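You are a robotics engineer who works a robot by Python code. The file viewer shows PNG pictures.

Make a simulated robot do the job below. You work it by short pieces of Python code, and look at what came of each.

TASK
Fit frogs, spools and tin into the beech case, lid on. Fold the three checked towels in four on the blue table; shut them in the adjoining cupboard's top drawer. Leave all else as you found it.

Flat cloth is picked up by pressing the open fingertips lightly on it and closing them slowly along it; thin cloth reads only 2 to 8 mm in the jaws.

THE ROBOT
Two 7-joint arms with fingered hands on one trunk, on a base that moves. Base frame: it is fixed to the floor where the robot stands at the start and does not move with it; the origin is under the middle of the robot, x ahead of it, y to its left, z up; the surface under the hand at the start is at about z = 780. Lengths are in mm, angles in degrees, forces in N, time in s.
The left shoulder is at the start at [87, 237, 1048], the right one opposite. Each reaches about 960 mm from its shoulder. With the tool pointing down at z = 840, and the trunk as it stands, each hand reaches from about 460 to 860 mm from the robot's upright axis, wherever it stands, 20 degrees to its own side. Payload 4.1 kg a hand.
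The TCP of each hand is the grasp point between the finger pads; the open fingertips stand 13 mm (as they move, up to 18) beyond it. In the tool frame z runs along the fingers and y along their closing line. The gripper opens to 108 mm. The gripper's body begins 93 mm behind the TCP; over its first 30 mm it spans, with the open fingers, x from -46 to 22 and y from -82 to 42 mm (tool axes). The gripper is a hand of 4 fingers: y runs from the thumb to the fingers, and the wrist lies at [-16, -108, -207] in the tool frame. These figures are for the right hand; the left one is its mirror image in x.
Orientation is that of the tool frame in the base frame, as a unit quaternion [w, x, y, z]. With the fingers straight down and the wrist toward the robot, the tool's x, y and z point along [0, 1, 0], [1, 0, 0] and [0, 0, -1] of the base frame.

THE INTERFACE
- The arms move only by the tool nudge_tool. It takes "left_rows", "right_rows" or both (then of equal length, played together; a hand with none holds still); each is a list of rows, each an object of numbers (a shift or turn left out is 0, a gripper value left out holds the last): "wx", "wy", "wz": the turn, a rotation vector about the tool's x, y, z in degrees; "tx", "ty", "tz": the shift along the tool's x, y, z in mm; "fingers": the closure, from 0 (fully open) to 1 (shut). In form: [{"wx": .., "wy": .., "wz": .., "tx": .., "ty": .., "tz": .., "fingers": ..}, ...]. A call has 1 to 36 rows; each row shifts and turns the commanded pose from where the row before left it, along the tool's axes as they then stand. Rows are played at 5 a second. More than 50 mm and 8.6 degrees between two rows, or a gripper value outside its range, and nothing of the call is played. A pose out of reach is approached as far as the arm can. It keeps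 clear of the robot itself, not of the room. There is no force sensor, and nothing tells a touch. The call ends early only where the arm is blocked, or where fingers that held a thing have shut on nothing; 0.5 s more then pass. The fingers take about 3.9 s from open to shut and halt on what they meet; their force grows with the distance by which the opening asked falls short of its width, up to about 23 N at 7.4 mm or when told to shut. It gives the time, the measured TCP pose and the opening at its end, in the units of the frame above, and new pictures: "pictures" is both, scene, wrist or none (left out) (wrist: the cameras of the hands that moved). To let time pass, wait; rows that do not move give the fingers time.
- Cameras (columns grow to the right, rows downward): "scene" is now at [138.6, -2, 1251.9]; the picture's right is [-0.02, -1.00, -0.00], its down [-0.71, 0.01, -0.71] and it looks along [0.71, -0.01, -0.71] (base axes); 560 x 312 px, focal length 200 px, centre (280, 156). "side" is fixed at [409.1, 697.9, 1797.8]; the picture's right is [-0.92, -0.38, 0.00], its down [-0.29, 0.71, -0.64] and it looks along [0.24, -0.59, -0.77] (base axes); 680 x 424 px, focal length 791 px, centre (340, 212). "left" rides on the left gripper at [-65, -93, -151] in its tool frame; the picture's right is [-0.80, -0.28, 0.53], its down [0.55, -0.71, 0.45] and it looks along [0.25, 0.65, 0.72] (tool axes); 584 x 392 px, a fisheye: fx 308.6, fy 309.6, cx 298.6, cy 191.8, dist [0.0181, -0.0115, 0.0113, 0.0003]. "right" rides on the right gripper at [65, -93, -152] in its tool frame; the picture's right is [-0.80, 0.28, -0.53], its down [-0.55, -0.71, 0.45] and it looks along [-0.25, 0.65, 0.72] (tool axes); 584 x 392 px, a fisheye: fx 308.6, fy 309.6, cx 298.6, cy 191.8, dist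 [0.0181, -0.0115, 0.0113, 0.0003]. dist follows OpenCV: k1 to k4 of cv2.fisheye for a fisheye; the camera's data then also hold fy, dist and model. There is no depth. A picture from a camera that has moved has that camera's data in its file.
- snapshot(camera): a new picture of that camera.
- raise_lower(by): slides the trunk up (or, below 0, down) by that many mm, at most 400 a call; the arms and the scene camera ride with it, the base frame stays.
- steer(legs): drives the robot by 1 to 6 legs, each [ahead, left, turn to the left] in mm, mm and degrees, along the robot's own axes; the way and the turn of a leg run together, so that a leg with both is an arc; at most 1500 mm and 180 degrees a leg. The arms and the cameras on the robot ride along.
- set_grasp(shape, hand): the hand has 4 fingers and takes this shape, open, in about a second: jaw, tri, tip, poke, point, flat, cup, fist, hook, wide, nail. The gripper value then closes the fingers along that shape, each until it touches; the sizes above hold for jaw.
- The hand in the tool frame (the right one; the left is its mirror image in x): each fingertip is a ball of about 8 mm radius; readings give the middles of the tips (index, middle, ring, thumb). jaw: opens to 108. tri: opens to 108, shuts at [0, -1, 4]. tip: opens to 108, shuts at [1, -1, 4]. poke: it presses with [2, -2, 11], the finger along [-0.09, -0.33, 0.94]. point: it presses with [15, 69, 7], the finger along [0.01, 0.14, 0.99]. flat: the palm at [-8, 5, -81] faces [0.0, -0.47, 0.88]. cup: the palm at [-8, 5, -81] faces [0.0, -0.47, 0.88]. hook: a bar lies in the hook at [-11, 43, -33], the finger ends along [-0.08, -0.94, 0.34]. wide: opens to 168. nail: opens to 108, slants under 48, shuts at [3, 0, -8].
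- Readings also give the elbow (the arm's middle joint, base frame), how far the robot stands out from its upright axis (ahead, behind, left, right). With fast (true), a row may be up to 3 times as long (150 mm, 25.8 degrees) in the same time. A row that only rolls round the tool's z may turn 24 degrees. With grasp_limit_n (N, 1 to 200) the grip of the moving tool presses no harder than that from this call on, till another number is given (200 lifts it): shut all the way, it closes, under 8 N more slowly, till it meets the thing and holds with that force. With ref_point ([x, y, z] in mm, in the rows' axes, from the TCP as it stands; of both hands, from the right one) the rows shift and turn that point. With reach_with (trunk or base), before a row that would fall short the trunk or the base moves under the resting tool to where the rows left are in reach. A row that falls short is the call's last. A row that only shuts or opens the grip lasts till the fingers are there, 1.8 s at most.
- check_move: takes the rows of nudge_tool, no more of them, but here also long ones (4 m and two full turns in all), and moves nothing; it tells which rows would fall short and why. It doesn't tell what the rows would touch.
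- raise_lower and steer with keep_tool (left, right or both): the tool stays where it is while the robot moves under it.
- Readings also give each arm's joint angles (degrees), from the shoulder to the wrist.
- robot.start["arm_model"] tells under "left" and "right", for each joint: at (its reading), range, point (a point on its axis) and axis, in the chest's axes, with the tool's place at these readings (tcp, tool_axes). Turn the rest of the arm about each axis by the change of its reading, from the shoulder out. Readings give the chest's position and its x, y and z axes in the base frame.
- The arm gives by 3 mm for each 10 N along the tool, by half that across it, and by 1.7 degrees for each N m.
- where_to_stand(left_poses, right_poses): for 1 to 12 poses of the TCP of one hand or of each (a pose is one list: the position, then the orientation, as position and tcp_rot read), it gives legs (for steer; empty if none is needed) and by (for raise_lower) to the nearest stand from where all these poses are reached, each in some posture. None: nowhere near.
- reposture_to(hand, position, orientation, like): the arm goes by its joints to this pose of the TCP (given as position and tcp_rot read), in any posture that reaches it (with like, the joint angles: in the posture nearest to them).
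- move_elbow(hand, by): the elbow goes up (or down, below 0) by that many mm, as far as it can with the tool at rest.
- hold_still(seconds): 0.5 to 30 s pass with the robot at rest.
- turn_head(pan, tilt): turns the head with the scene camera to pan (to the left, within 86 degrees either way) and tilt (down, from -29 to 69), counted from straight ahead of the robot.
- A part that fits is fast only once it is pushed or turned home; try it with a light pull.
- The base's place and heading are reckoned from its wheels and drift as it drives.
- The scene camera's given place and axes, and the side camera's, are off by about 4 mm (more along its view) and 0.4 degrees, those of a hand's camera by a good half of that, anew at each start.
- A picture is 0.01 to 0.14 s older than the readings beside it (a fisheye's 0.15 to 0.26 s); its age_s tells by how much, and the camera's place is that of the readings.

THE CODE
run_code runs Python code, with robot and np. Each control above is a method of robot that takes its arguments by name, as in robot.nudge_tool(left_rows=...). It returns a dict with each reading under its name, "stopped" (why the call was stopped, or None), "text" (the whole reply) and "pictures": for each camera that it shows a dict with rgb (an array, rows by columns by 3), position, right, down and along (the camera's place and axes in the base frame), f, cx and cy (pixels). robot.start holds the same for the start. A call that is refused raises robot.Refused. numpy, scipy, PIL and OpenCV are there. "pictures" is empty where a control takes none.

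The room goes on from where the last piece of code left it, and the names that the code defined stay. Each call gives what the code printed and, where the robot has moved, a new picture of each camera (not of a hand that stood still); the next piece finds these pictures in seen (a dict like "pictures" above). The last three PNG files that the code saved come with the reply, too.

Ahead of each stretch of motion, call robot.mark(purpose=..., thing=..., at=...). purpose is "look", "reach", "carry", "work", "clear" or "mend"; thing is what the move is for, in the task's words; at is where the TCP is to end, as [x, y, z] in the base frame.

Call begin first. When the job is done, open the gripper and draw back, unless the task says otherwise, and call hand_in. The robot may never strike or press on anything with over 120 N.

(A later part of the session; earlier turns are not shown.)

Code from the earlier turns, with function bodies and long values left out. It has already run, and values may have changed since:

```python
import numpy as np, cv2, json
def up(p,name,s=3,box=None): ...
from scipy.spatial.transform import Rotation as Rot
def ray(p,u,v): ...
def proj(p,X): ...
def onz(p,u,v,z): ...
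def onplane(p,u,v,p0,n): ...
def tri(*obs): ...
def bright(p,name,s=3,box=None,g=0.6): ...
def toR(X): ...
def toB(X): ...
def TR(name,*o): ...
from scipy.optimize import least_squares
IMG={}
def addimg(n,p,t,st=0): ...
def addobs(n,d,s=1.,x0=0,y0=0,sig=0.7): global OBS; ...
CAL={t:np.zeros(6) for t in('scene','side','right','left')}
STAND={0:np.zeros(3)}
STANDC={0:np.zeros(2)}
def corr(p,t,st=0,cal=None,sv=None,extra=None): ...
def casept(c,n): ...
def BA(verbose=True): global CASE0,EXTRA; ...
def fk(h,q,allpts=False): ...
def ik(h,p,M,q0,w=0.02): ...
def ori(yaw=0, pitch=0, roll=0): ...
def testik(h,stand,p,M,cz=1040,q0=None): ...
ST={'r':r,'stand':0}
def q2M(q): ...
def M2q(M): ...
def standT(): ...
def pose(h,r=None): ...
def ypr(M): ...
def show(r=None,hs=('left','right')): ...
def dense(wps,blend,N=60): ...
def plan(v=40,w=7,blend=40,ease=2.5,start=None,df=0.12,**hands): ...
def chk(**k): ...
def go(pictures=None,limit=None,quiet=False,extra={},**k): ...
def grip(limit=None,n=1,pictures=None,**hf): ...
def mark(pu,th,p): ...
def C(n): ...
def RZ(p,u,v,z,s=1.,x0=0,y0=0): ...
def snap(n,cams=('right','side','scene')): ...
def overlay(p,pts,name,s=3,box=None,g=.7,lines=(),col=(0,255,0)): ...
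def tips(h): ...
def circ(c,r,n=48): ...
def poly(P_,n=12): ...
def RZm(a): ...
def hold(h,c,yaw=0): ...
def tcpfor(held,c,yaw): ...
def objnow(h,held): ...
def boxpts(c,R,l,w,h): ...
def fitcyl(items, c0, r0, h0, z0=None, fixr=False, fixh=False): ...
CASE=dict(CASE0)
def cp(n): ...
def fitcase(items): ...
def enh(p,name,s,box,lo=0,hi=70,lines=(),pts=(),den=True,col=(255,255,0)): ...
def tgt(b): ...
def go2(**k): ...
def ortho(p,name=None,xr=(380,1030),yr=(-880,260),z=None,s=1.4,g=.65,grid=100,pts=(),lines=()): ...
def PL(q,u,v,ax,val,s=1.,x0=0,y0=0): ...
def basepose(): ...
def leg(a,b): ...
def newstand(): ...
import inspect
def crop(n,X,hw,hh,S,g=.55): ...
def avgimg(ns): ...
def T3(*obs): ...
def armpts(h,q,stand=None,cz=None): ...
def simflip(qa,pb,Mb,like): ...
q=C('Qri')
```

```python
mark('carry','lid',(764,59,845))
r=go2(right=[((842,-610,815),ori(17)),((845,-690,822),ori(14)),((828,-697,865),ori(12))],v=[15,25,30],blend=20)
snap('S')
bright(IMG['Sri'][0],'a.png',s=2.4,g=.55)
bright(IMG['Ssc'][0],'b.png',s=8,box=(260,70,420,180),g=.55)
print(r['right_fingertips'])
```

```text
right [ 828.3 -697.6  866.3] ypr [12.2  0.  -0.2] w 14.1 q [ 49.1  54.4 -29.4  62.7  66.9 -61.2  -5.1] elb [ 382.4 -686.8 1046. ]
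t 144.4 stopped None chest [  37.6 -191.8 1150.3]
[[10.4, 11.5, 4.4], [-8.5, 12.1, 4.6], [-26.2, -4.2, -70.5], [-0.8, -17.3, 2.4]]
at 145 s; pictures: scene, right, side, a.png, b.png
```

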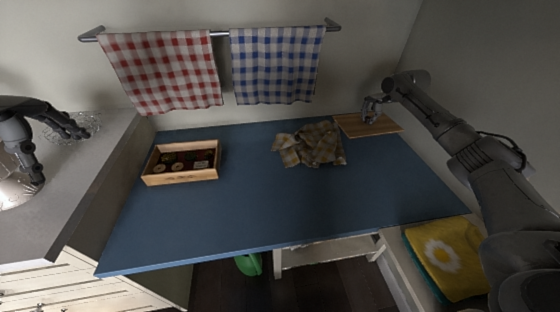

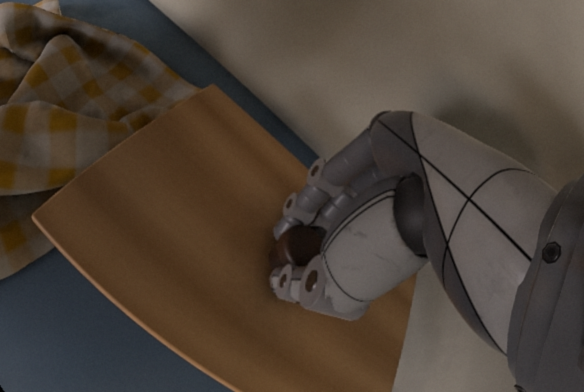

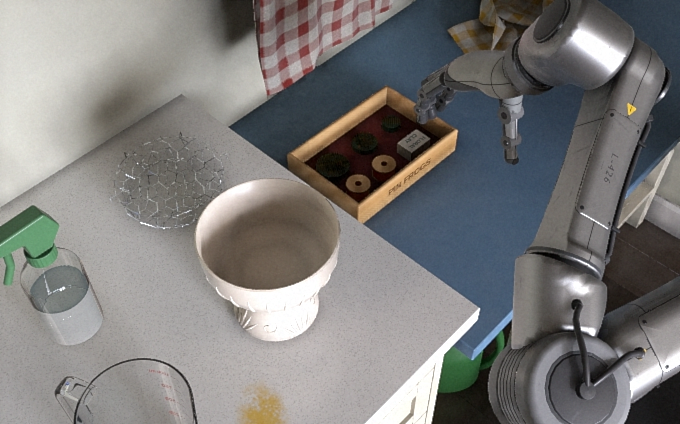

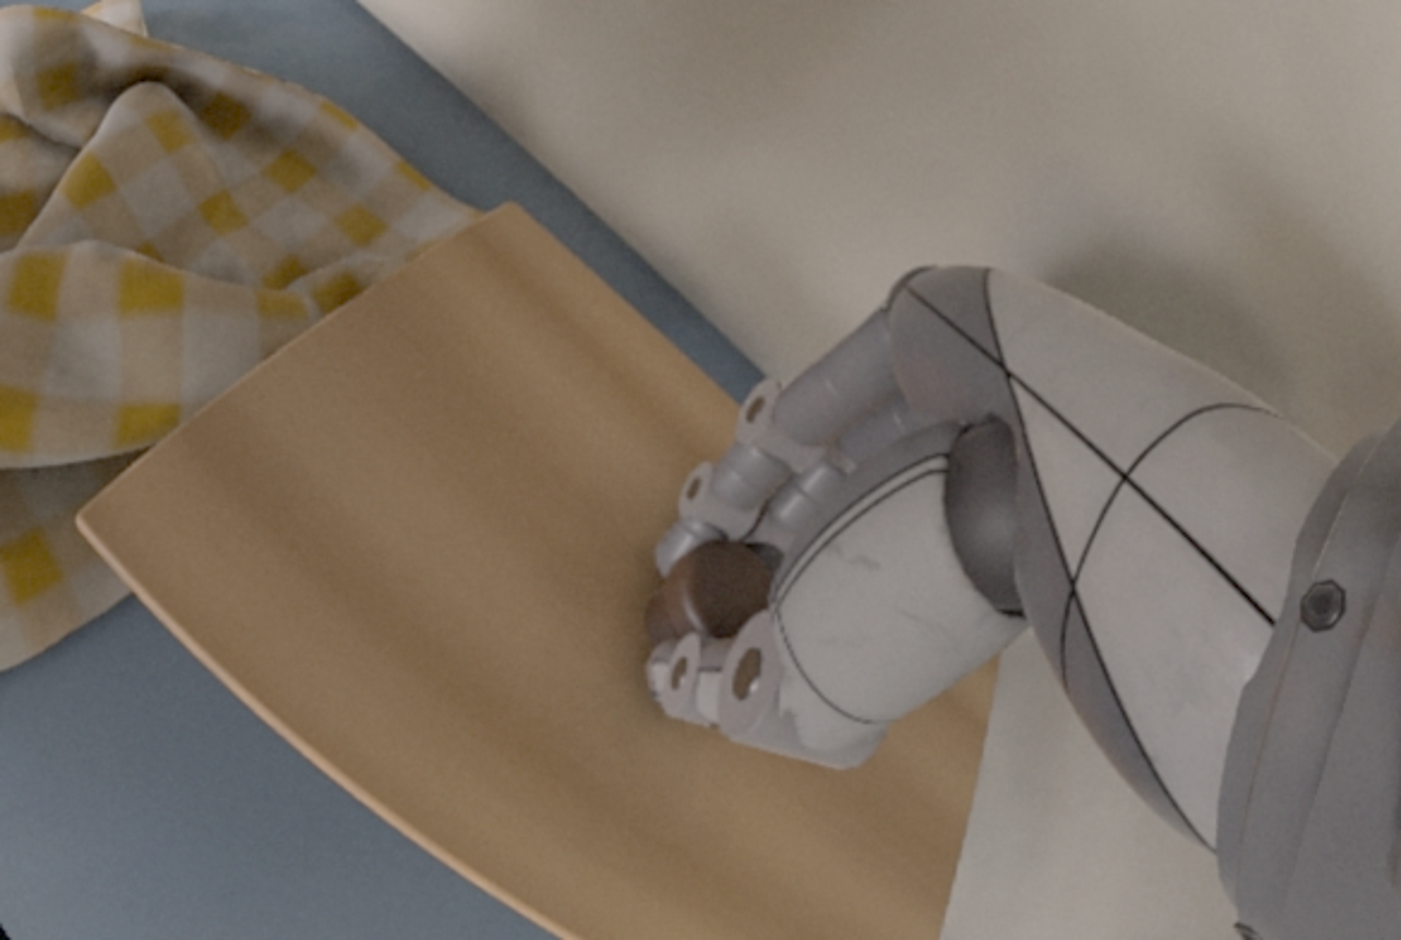

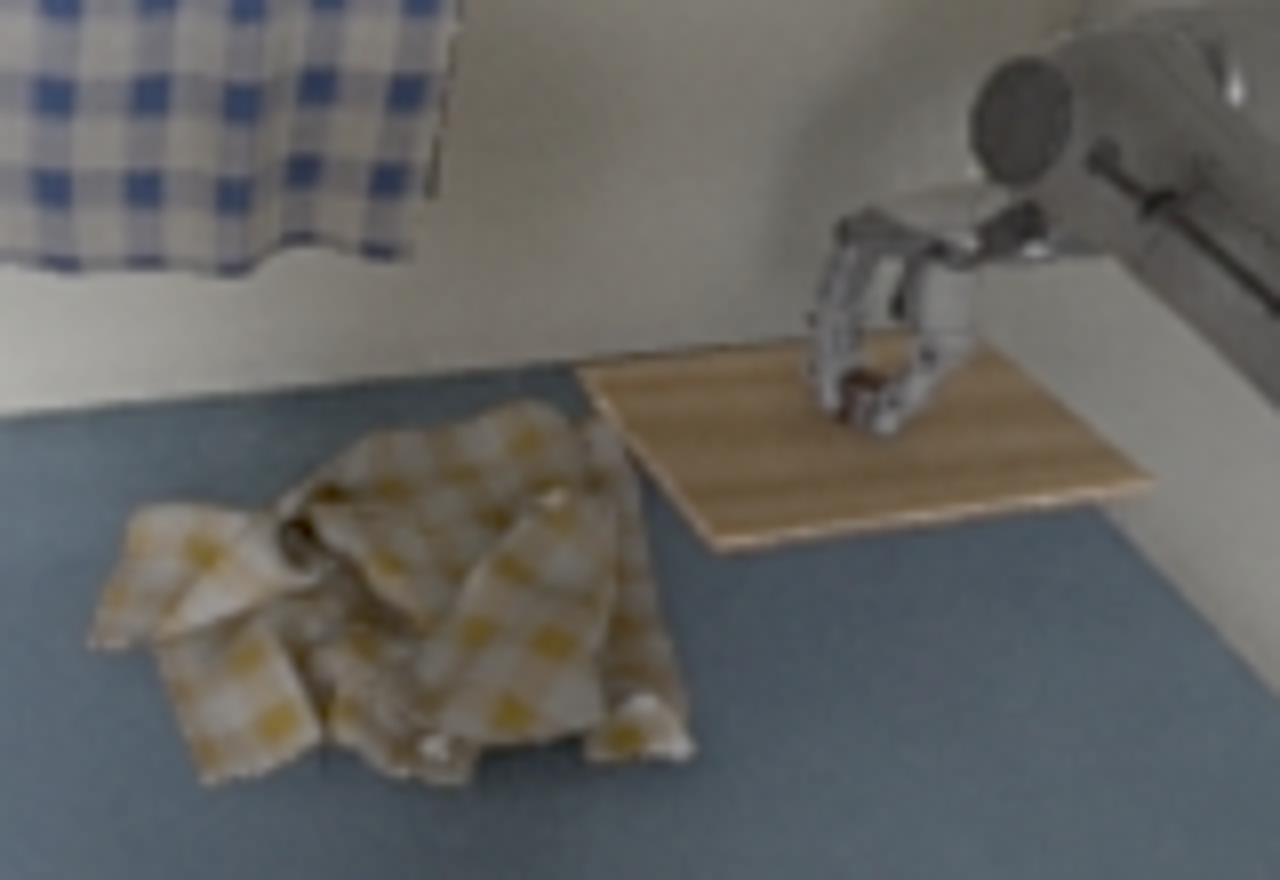

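```python
from scipy.ndimage import map_coordinates, gaussian_filter
LL,LW=247.7,166.9
def lidpt(par,a,b,dz=0):
    R_=Rot.from_euler('zyx',par[3:6],degrees=True).as_matrix(); a=np.atleast_1d(a);b=np.atleast_1d(b); a,b=np.broadcast_arrays(a,b)
    return np.stack([a,b,np.full(a.shape,dz)],-1).astype(float)@R_.T+par[:3]
def edge(par,k,n=200,dz=0,W=None,L=None):
    W=W or LW; L=L or LL; t=np.linspace(-1,1,n)
    return {'n':lambda:lidpt(par,-W/2,t*L/2,dz),'f':lambda:lidpt(par,W/2,t*L/2,dz),'l':lambda:lidpt(par,t*W/2,L/2,dz),'r':lambda:lidpt(par,t*W/2,-L/2,dz)}[k]()
def curve_res(cam,P3,uv):
    c=proj(cam,toB(P3)); out=[]
    for u in uv:
        i=np.clip(np.argmin(np.linalg.norm(c-u,axis=1)),1,len(c)-2); t=c[i+1]-c[i-1]; t/=np.linalg.norm(t); d=u-c[i]; out.append(d[0]*t[1]-d[1]*t[0])
    return np.array(out)
def fitlid(obs,p0,prior=(0,0,0,0,0,0),free=False):
    def f(x):
        W,L=(x[6],x[7]) if free else (LW,LL); o=[]
        for cam,k,dz,uv,w in obs: o+=list(w*curve_res(cam,edge(x[:6],k,dz=dz,W=W,L=L),np.array(uv,float)))
        return np.r_[o,(x[:6]-p0)*np.array(prior)]
    s=least_squares(f,np.r_[p0,LW,LL] if free else np.array(p0,float),diff_step=1e-4,x_scale=1.); return s.x,s.fun
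def S_(l,s,x0=0,y0=0): return [(u/s+x0,v/s+y0) for u,v in l]
q=C('Sri');sc=C('Ssc')
obs=[(q,'l',0,S_([(100,492),(200,410),(330,315),(490,212)],2.4),1),(q,'f',0,S_([(530,215),(620,293),(730,398)],2.4),1),(q,'r',0,S_([(998,665),(975,790),(945,925)],2.4),1),(q,'n',0,S_([(140,588),(330,765),(540,920)],2.4),1),
 (sc,'f',0,S_([(600,366),(780,349)],8,260,70),1),(sc,'r',0,S_([(1010,357),(1130,458)],8,260,70),1),(sc,'n',0,S_([(740,538),(1120,483)],8,260,70),1),(sc,'l',0,S_([(600,388),(705,520)],8,260,70),1)]
x,res=fitlid(obs,np.array([828,-698,853,3,0,0.]),free=True); print(x.round(1),res.round(1))
x,res=fitlid(obs,np.array([828,-698,853,3,0,0.])); print(x.round(1),res.round(1)); LIDp=x
p,M=pose('right'); print('in hand',M.T@(x[:3]-p), x[3]-ypr(M)[0])
overlay(q,[],'a.png',s=2.4,g=.55,lines=[edge(x,k) for k in 'nflr'])
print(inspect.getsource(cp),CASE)
cc=np.array([CASE['c'][0],CASE['c'][1],833,CASE['yaw'],0,0]) if 'c' in CASE else None; print(cc)
```

```text
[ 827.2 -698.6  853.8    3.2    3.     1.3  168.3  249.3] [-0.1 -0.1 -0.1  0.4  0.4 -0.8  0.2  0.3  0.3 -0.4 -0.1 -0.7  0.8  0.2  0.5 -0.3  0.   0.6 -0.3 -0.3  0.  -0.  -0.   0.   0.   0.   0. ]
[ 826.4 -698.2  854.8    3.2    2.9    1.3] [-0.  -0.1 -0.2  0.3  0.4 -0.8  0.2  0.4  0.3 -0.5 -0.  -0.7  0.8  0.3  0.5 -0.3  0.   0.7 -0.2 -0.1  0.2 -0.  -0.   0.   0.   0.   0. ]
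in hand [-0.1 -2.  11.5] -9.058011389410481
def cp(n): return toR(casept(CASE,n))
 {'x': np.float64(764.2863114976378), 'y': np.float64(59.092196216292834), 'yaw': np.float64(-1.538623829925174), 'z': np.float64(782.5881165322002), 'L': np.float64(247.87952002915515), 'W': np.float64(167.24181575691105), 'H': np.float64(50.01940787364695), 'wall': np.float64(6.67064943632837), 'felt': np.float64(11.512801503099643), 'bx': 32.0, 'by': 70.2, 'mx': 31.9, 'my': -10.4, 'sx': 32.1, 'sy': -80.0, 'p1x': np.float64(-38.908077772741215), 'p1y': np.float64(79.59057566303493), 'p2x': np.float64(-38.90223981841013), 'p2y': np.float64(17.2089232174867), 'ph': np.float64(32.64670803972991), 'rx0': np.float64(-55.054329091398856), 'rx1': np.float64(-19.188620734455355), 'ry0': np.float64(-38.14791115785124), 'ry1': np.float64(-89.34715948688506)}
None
at 145 s; pictures: a.png
```

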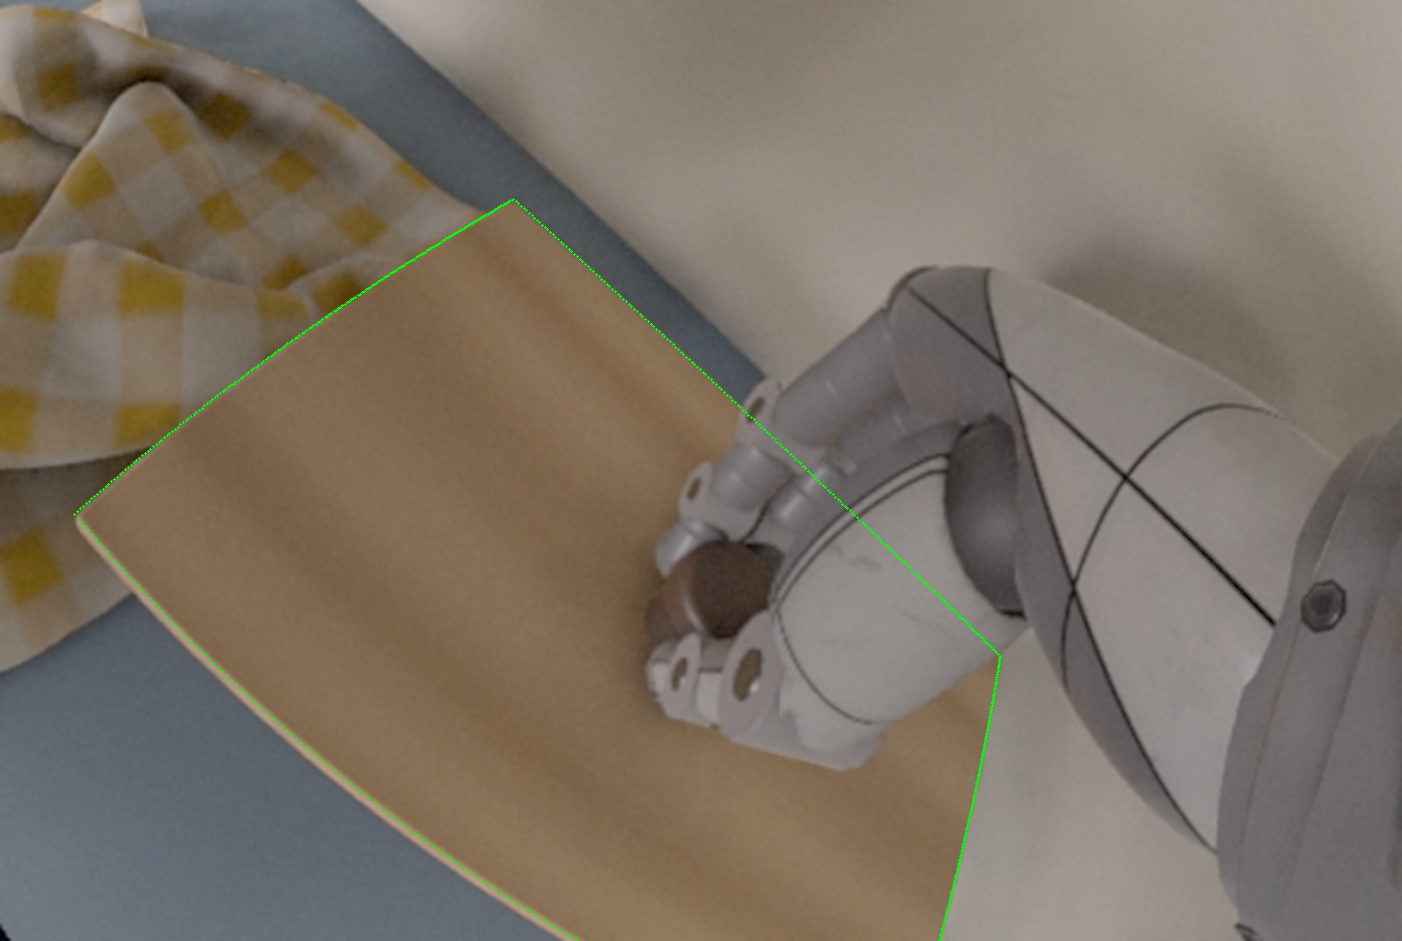

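```python
CP=np.array([CASE['x'],CASE['y'],CASE['z']+CASE['H'],CASE['yaw'],0,0])
def caselines(par): return [edge(par,k,n=60) for k in 'nflr']+[edge(par,k,n=60,dz=-50) for k in 'nr']
overlay(avgimg(['Mri','Nri']),[],'a.png',s=4,box=(0,110,300,392),g=.55,lines=caselines(CP))
overlay(avgimg(['Psc','Qsc','Rsc','Ssc']),[],'b.png',s=12,box=(130,125,240,200),g=.6,lines=caselines(CP))
overlay(C('Nle'),[],'c.png',s=6,box=(300,70,500,245),g=.6,lines=caselines(CP))
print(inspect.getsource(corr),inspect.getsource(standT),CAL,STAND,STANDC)
```

```text
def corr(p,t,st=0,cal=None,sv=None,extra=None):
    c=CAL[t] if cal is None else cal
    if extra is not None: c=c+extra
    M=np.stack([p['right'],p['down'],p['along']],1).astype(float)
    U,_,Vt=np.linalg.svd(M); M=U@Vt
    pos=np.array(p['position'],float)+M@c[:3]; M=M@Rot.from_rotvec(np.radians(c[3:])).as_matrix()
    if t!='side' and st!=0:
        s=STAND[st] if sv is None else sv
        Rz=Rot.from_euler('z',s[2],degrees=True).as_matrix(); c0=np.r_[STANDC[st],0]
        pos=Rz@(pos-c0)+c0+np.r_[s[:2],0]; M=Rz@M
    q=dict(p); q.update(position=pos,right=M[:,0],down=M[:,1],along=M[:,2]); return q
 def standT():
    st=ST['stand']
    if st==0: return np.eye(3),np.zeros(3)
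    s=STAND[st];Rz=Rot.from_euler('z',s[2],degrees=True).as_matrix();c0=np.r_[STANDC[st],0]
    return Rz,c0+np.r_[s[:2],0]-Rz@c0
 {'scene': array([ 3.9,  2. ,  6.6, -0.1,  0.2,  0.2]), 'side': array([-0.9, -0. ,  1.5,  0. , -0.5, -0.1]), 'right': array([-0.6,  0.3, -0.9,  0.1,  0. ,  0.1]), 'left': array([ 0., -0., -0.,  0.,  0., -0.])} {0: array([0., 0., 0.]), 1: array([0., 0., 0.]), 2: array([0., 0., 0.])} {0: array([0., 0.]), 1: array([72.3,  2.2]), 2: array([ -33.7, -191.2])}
at 145 s; pictures: a.png, b.png, c.png
```

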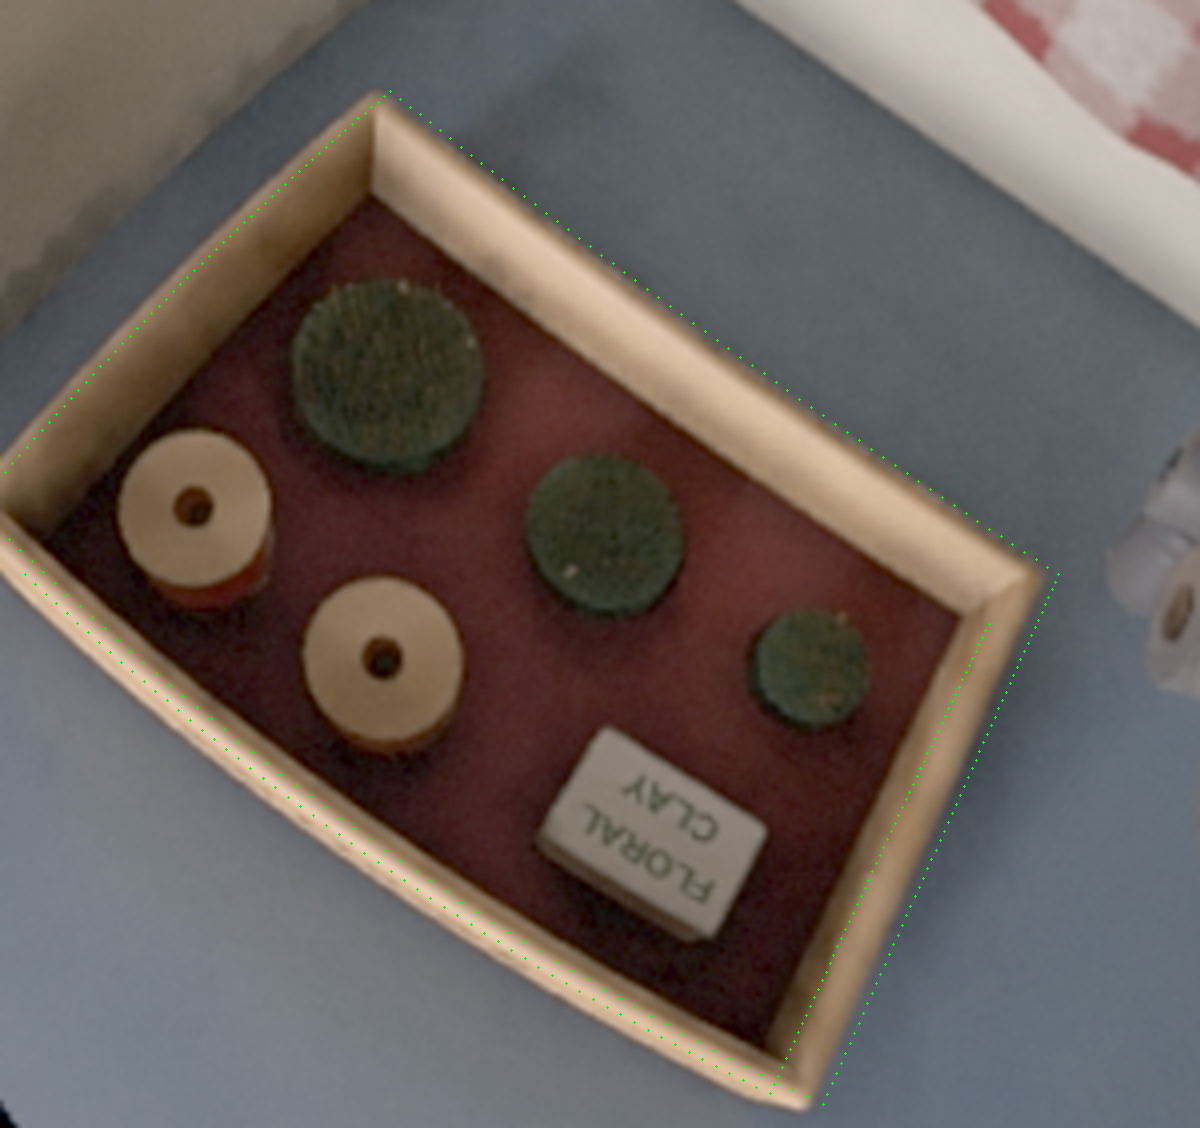

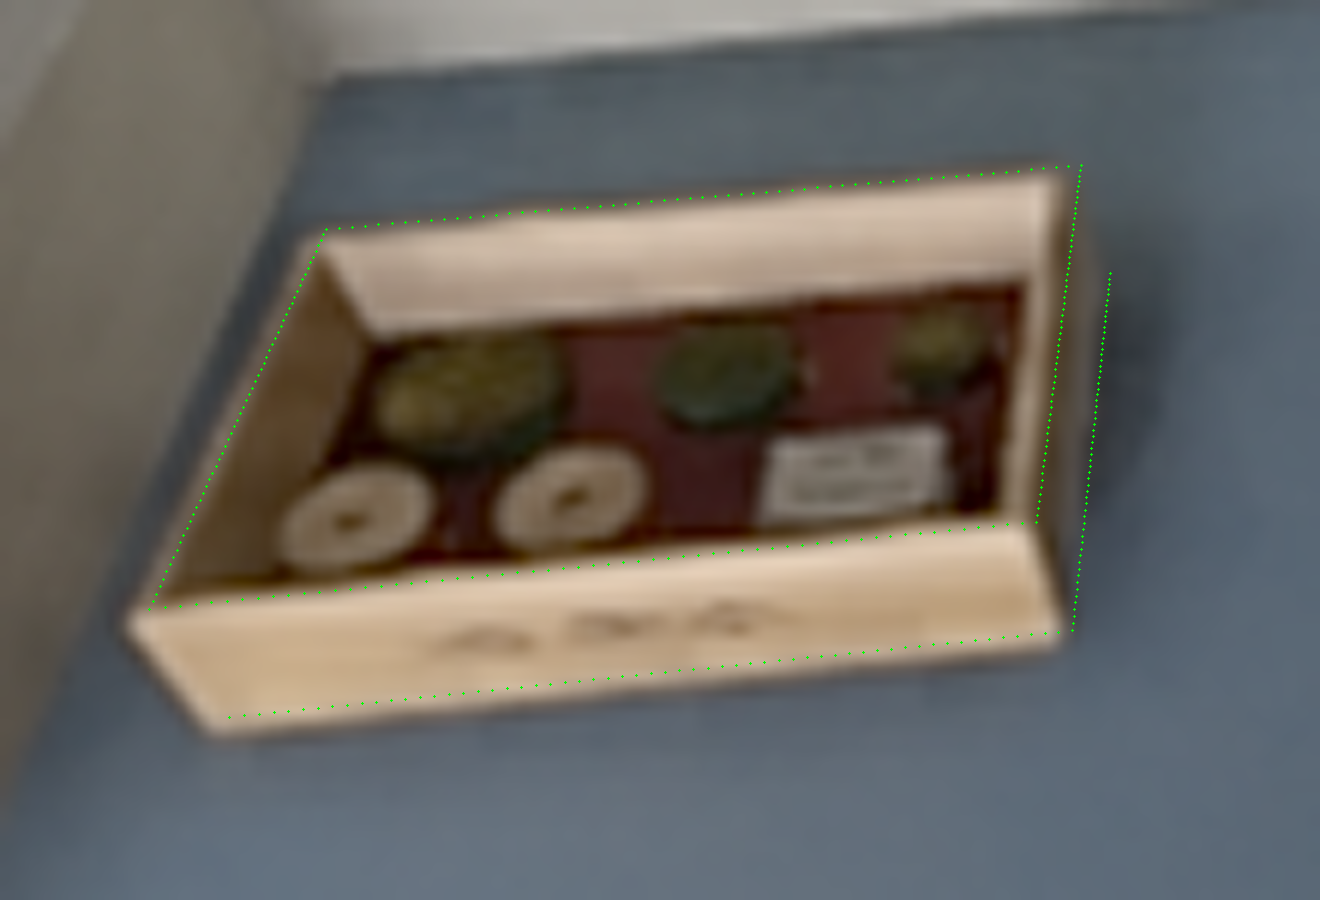

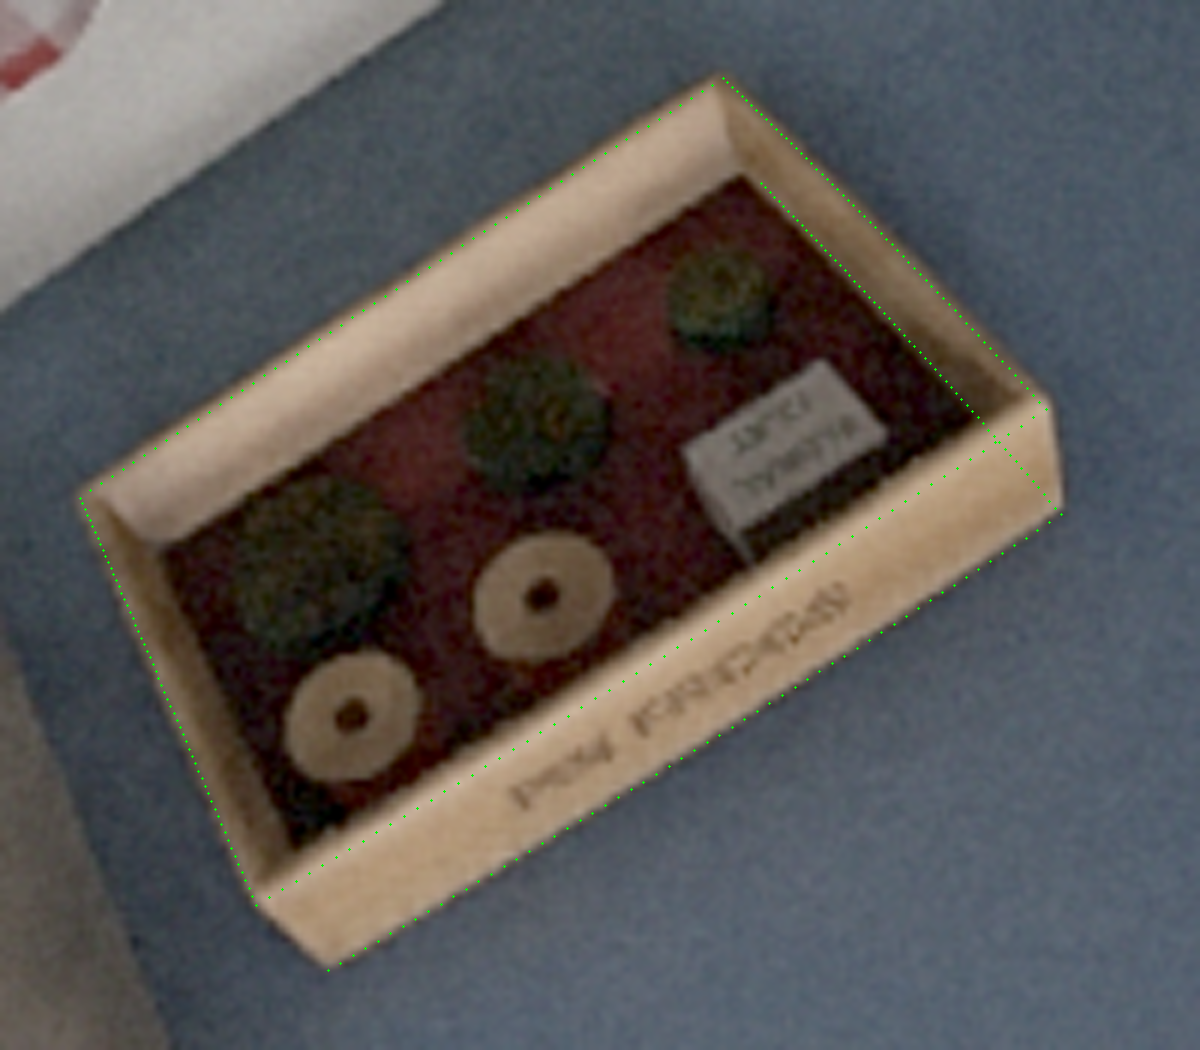

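```python
ob=[('Nri','f',0,S_([(410,110),(700,337),(1010,550)],4,0,110),1),('Nri','l',0,S_([(350,108),(180,275),(20,445)],4,0,110),1),('Nri','r',0,S_([(1035,600),(930,850),(825,1070)],4,0,110),1),
    ('Nri','n',0,S_([(30,582),(400,887),(740,1075)],4,0,110),.3),
    ('Ssc','f',0,S_([(340,230),(1040,170)],12,130,125),1),('Ssc','n',-50,S_([(230,738),(1040,652)],12,130,125),1),('Ssc','l',0,S_([(295,262),(140,595)],12,130,125),1),('Ssc','r',-50,S_([(1095,300),(1066,620)],12,130,125),.5)]
def f(s):
    o=[]
    for n,k,dz,uv,w in ob: o+=list(w*curve_res(corr(*IMG[n],sv=s),edge(CP,k,dz=dz),np.array(uv,float)))
    return np.r_[o,(s[2]+.4)*2]
s=least_squares(f,[0.1,0.1,0.1],diff_step=1e-3); print(s.x,s.fun.round(1))
p0,M0=pose('right'); Rl=Rot.from_euler('zyx',LIDp[3:6],degrees=True).as_matrix()
LH=(M0.T@(LIDp[:3]-p0),M0.T@Rl)
STAND[2]=s.x; print(basepose(),pose('right')[0])
def lidtcp(c,yaw):
    M=RZm(yaw)@LH[1].T; return np.array(c,float)-M@LH[0],M
pT,MT=lidtcp((CP[0],CP[1],CP[2]+6+22),CP[3]); print(pT,ypr(MT))
wp=[((740,-600,915),lidtcp((0,0,0),2)[1]),((725,-200,915),MT),(pT+[-8,-25,22],MT),(pT,MT)]
rows,path=plan(right=wp,v=[40,45,40,20],blend=[60,80,15]); print(len(rows['right_rows'])); print(robot.check_move(**rows)['text'][:500])
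```

```text
[ 1.2 -0.4 -0.2] [-1.4  0.1  0.1  1.2 -0.5 -0.6  0.4 -1.2  0.6  0.4  0.9  0.2 -0.3 -0.2  1.1  1.   0.3  0.4  0.1 -0.1  0.3]
[  32.6 -191.9    0.8] [ 827.6 -700.7  866.3]
[765.7  59.8 872.2] [ 7.5  2.5 -2. ]
23
every row is in reach
right fingertips at the last pose, as now bent (base frame): [[751.0, -200.0, 868.0], [747.0, -218.0, 869.0], [725.0, -229.0, 944.0], [720.0, -204.0, 868.0]]
at 145 s; pictures: scene, side
```

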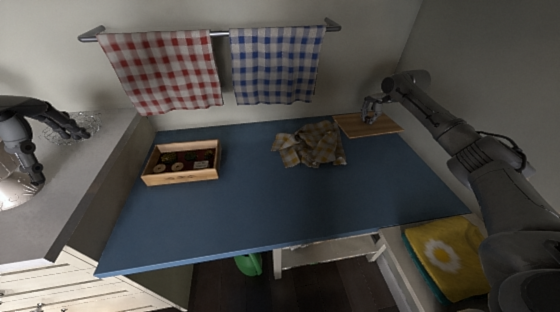

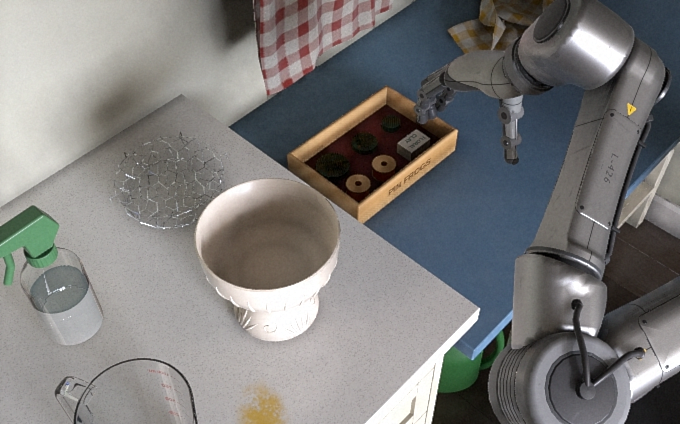

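```python
mark('carry','lid',pT-[0,0,22])
wp=[((785,-675,912),lidtcp((0,0,0),2)[1]),((725,-300,915),MT),(pT+[-8,-25,18],MT),(pT,MT)]
r=go2(right=wp,v=[35,45,40,20],blend=[35,120,15])
snap('T',cams=('right','side','scene','left'))
p,M=pose('right'); Rl=M@LH[1]; lp=np.r_[p+M@LH[0],Rot.from_matrix(Rl).as_euler('zyx',degrees=True)]; print(lp,r['right_fingertips'])
L_=[edge(lp,k,n=60) for k in 'nflr']+caselines(CP)
overlay(C('Tri'),[],'a.png',s=2.4,g=.55,lines=L_)
overlay(C('Tsi'),[],'b.png',s=6,box=(270,50,490,235),g=.7,lines=L_)
overlay(C('Tle'),[],'c.png',s=6,box=(300,60,500,245),g=.55,lines=L_)
```

```text
right [766.1  61.1 872.1] ypr [ 7.6  2.5 -2. ] w 14.1 q [ 81.8  -7.6 -72.   48.   37.6 -70.1  71.3] elb [ 457.9 -250.1 1078. ]
t 149.8 stopped None chest [  37.7 -188.3 1151.4]
[764.7  60.3 860.5  -1.4   0.    0. ] [[11.1, 12.4, 3.7], [-8.7, 10.9, 3.2], [-26.2, -4.2, -70.5], [-0.3, -17.9, 1.3]]
at 150 s; pictures: scene, right, side, a.png, b.png, c.png
```

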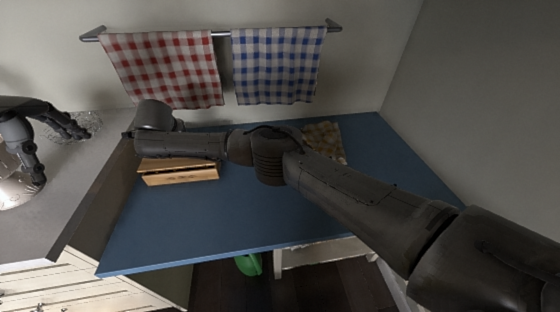

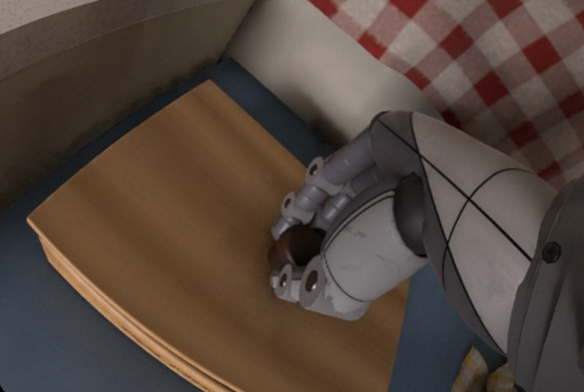

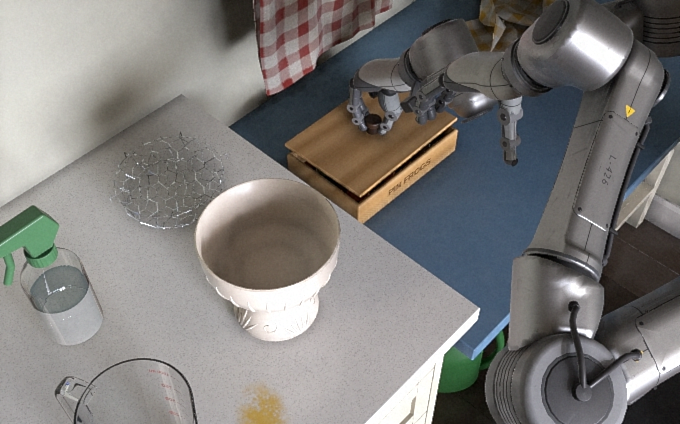

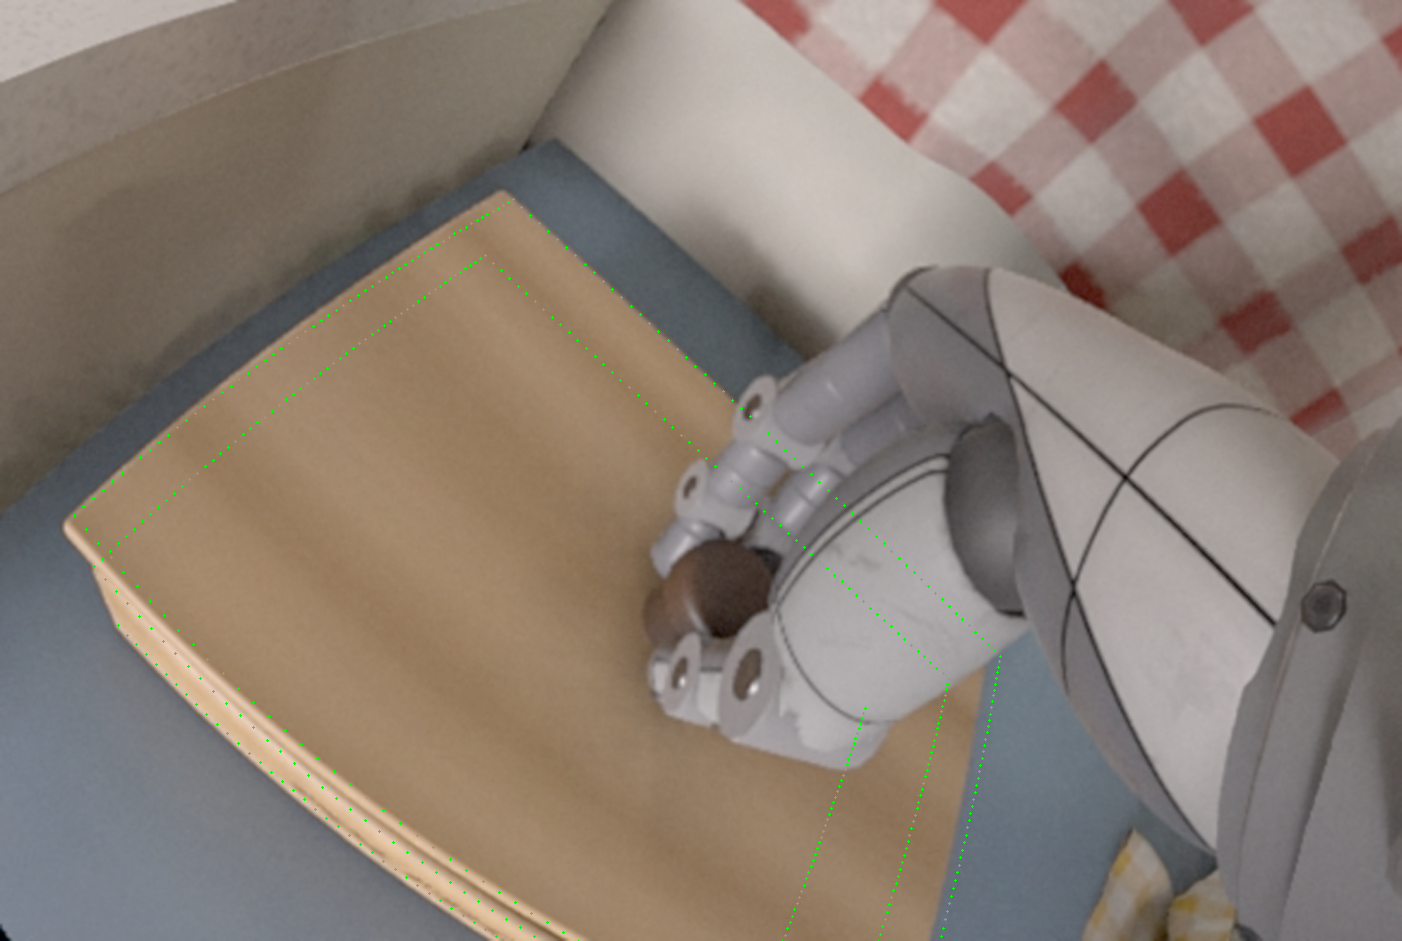

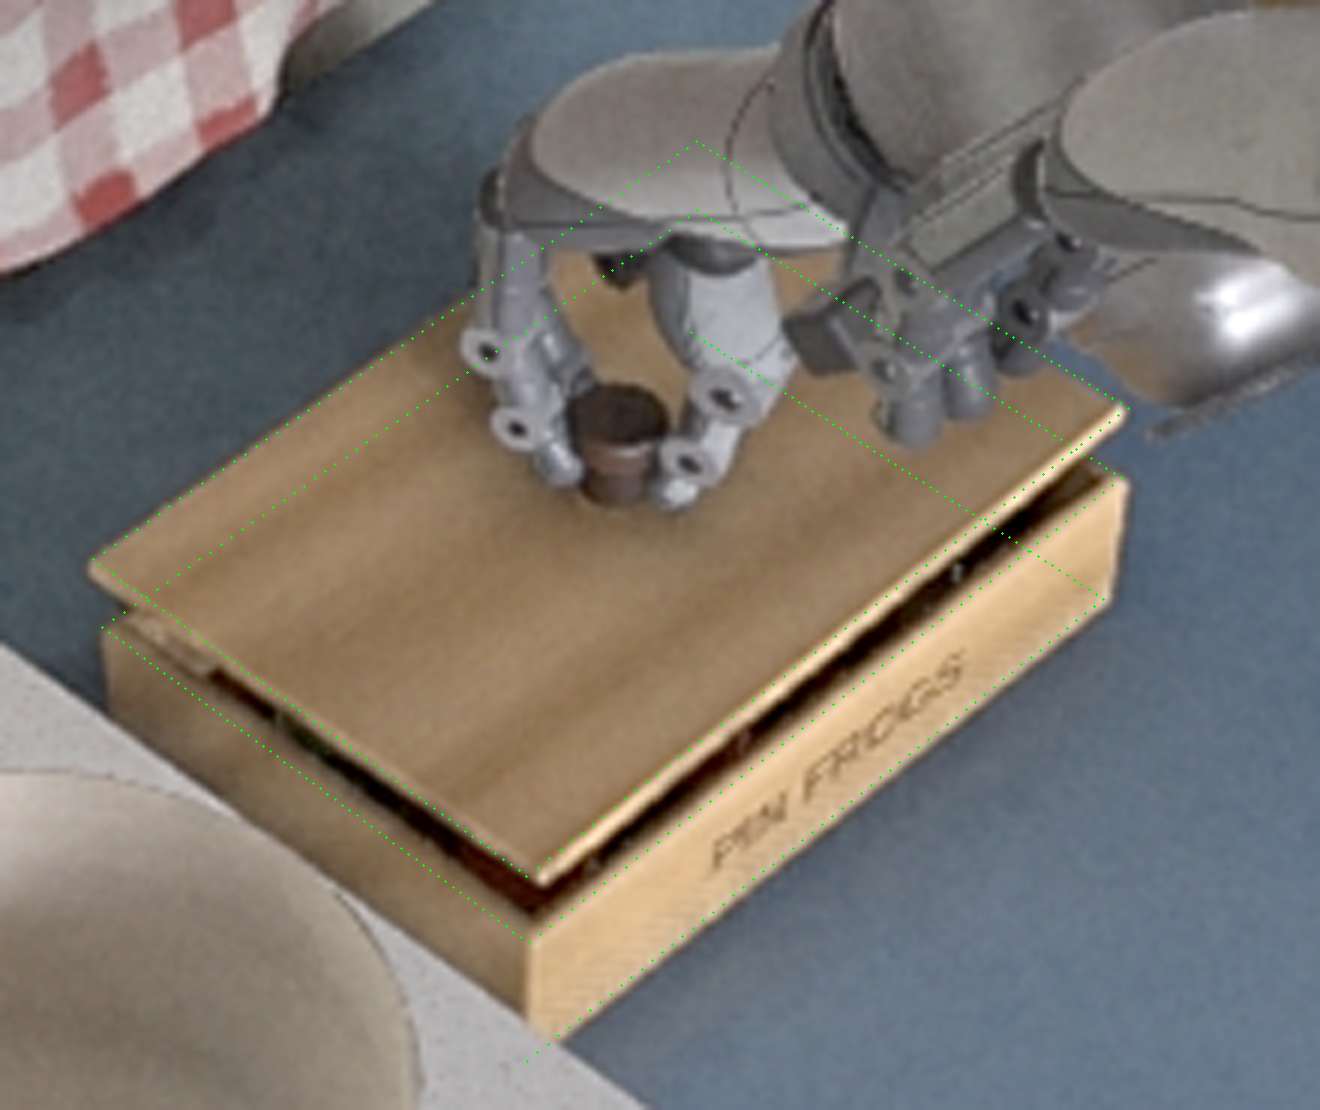

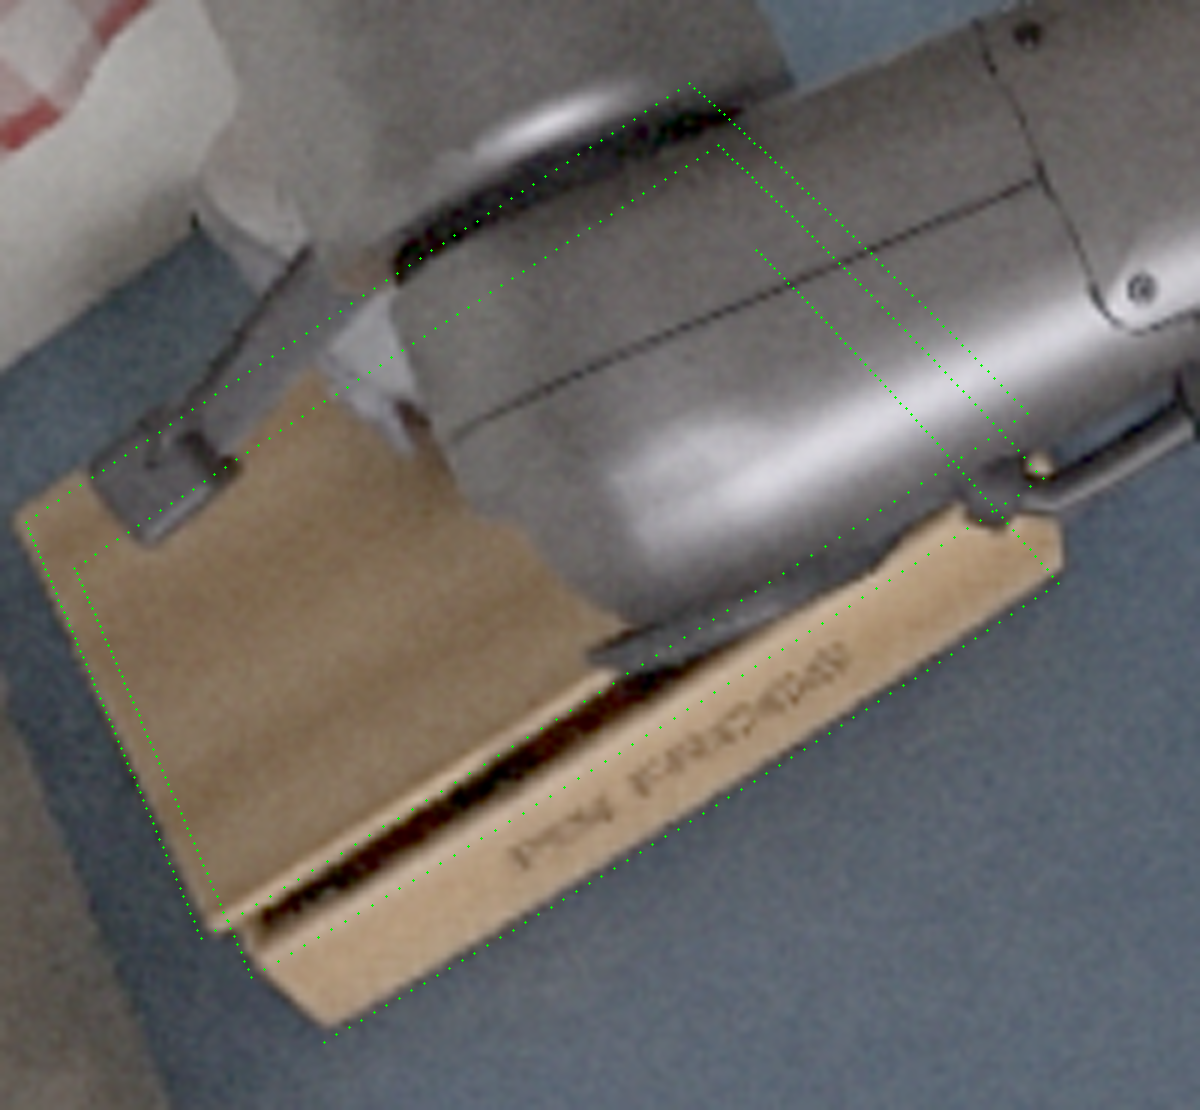

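```python
def avgsnap(cam,n=4):
    ps=[robot.snapshot(camera=cam)['pictures'][cam] for _ in range(n)]; return np.mean([np.asarray(p['rgb']).astype(float) for p in ps],0)
si=dict(C('Tsi')); si['rgb']=avgsnap('side'); sc=dict(C('Tsc')); sc['rgb']=avgsnap('scene'); ri=dict(C('Tri')); ri['rgb']=avgsnap('right')
bright(si,'a.png',s=7.5,box=(280,100,465,230),g=.8)
bright(sc,'b.png',s=14,box=(130,145,230,195),g=.7)
bright(ri,'c.png',s=3.2,box=(0,60,430,392),g=.6)
```

```text
at 150 s; pictures: a.png, b.png, c.png
```

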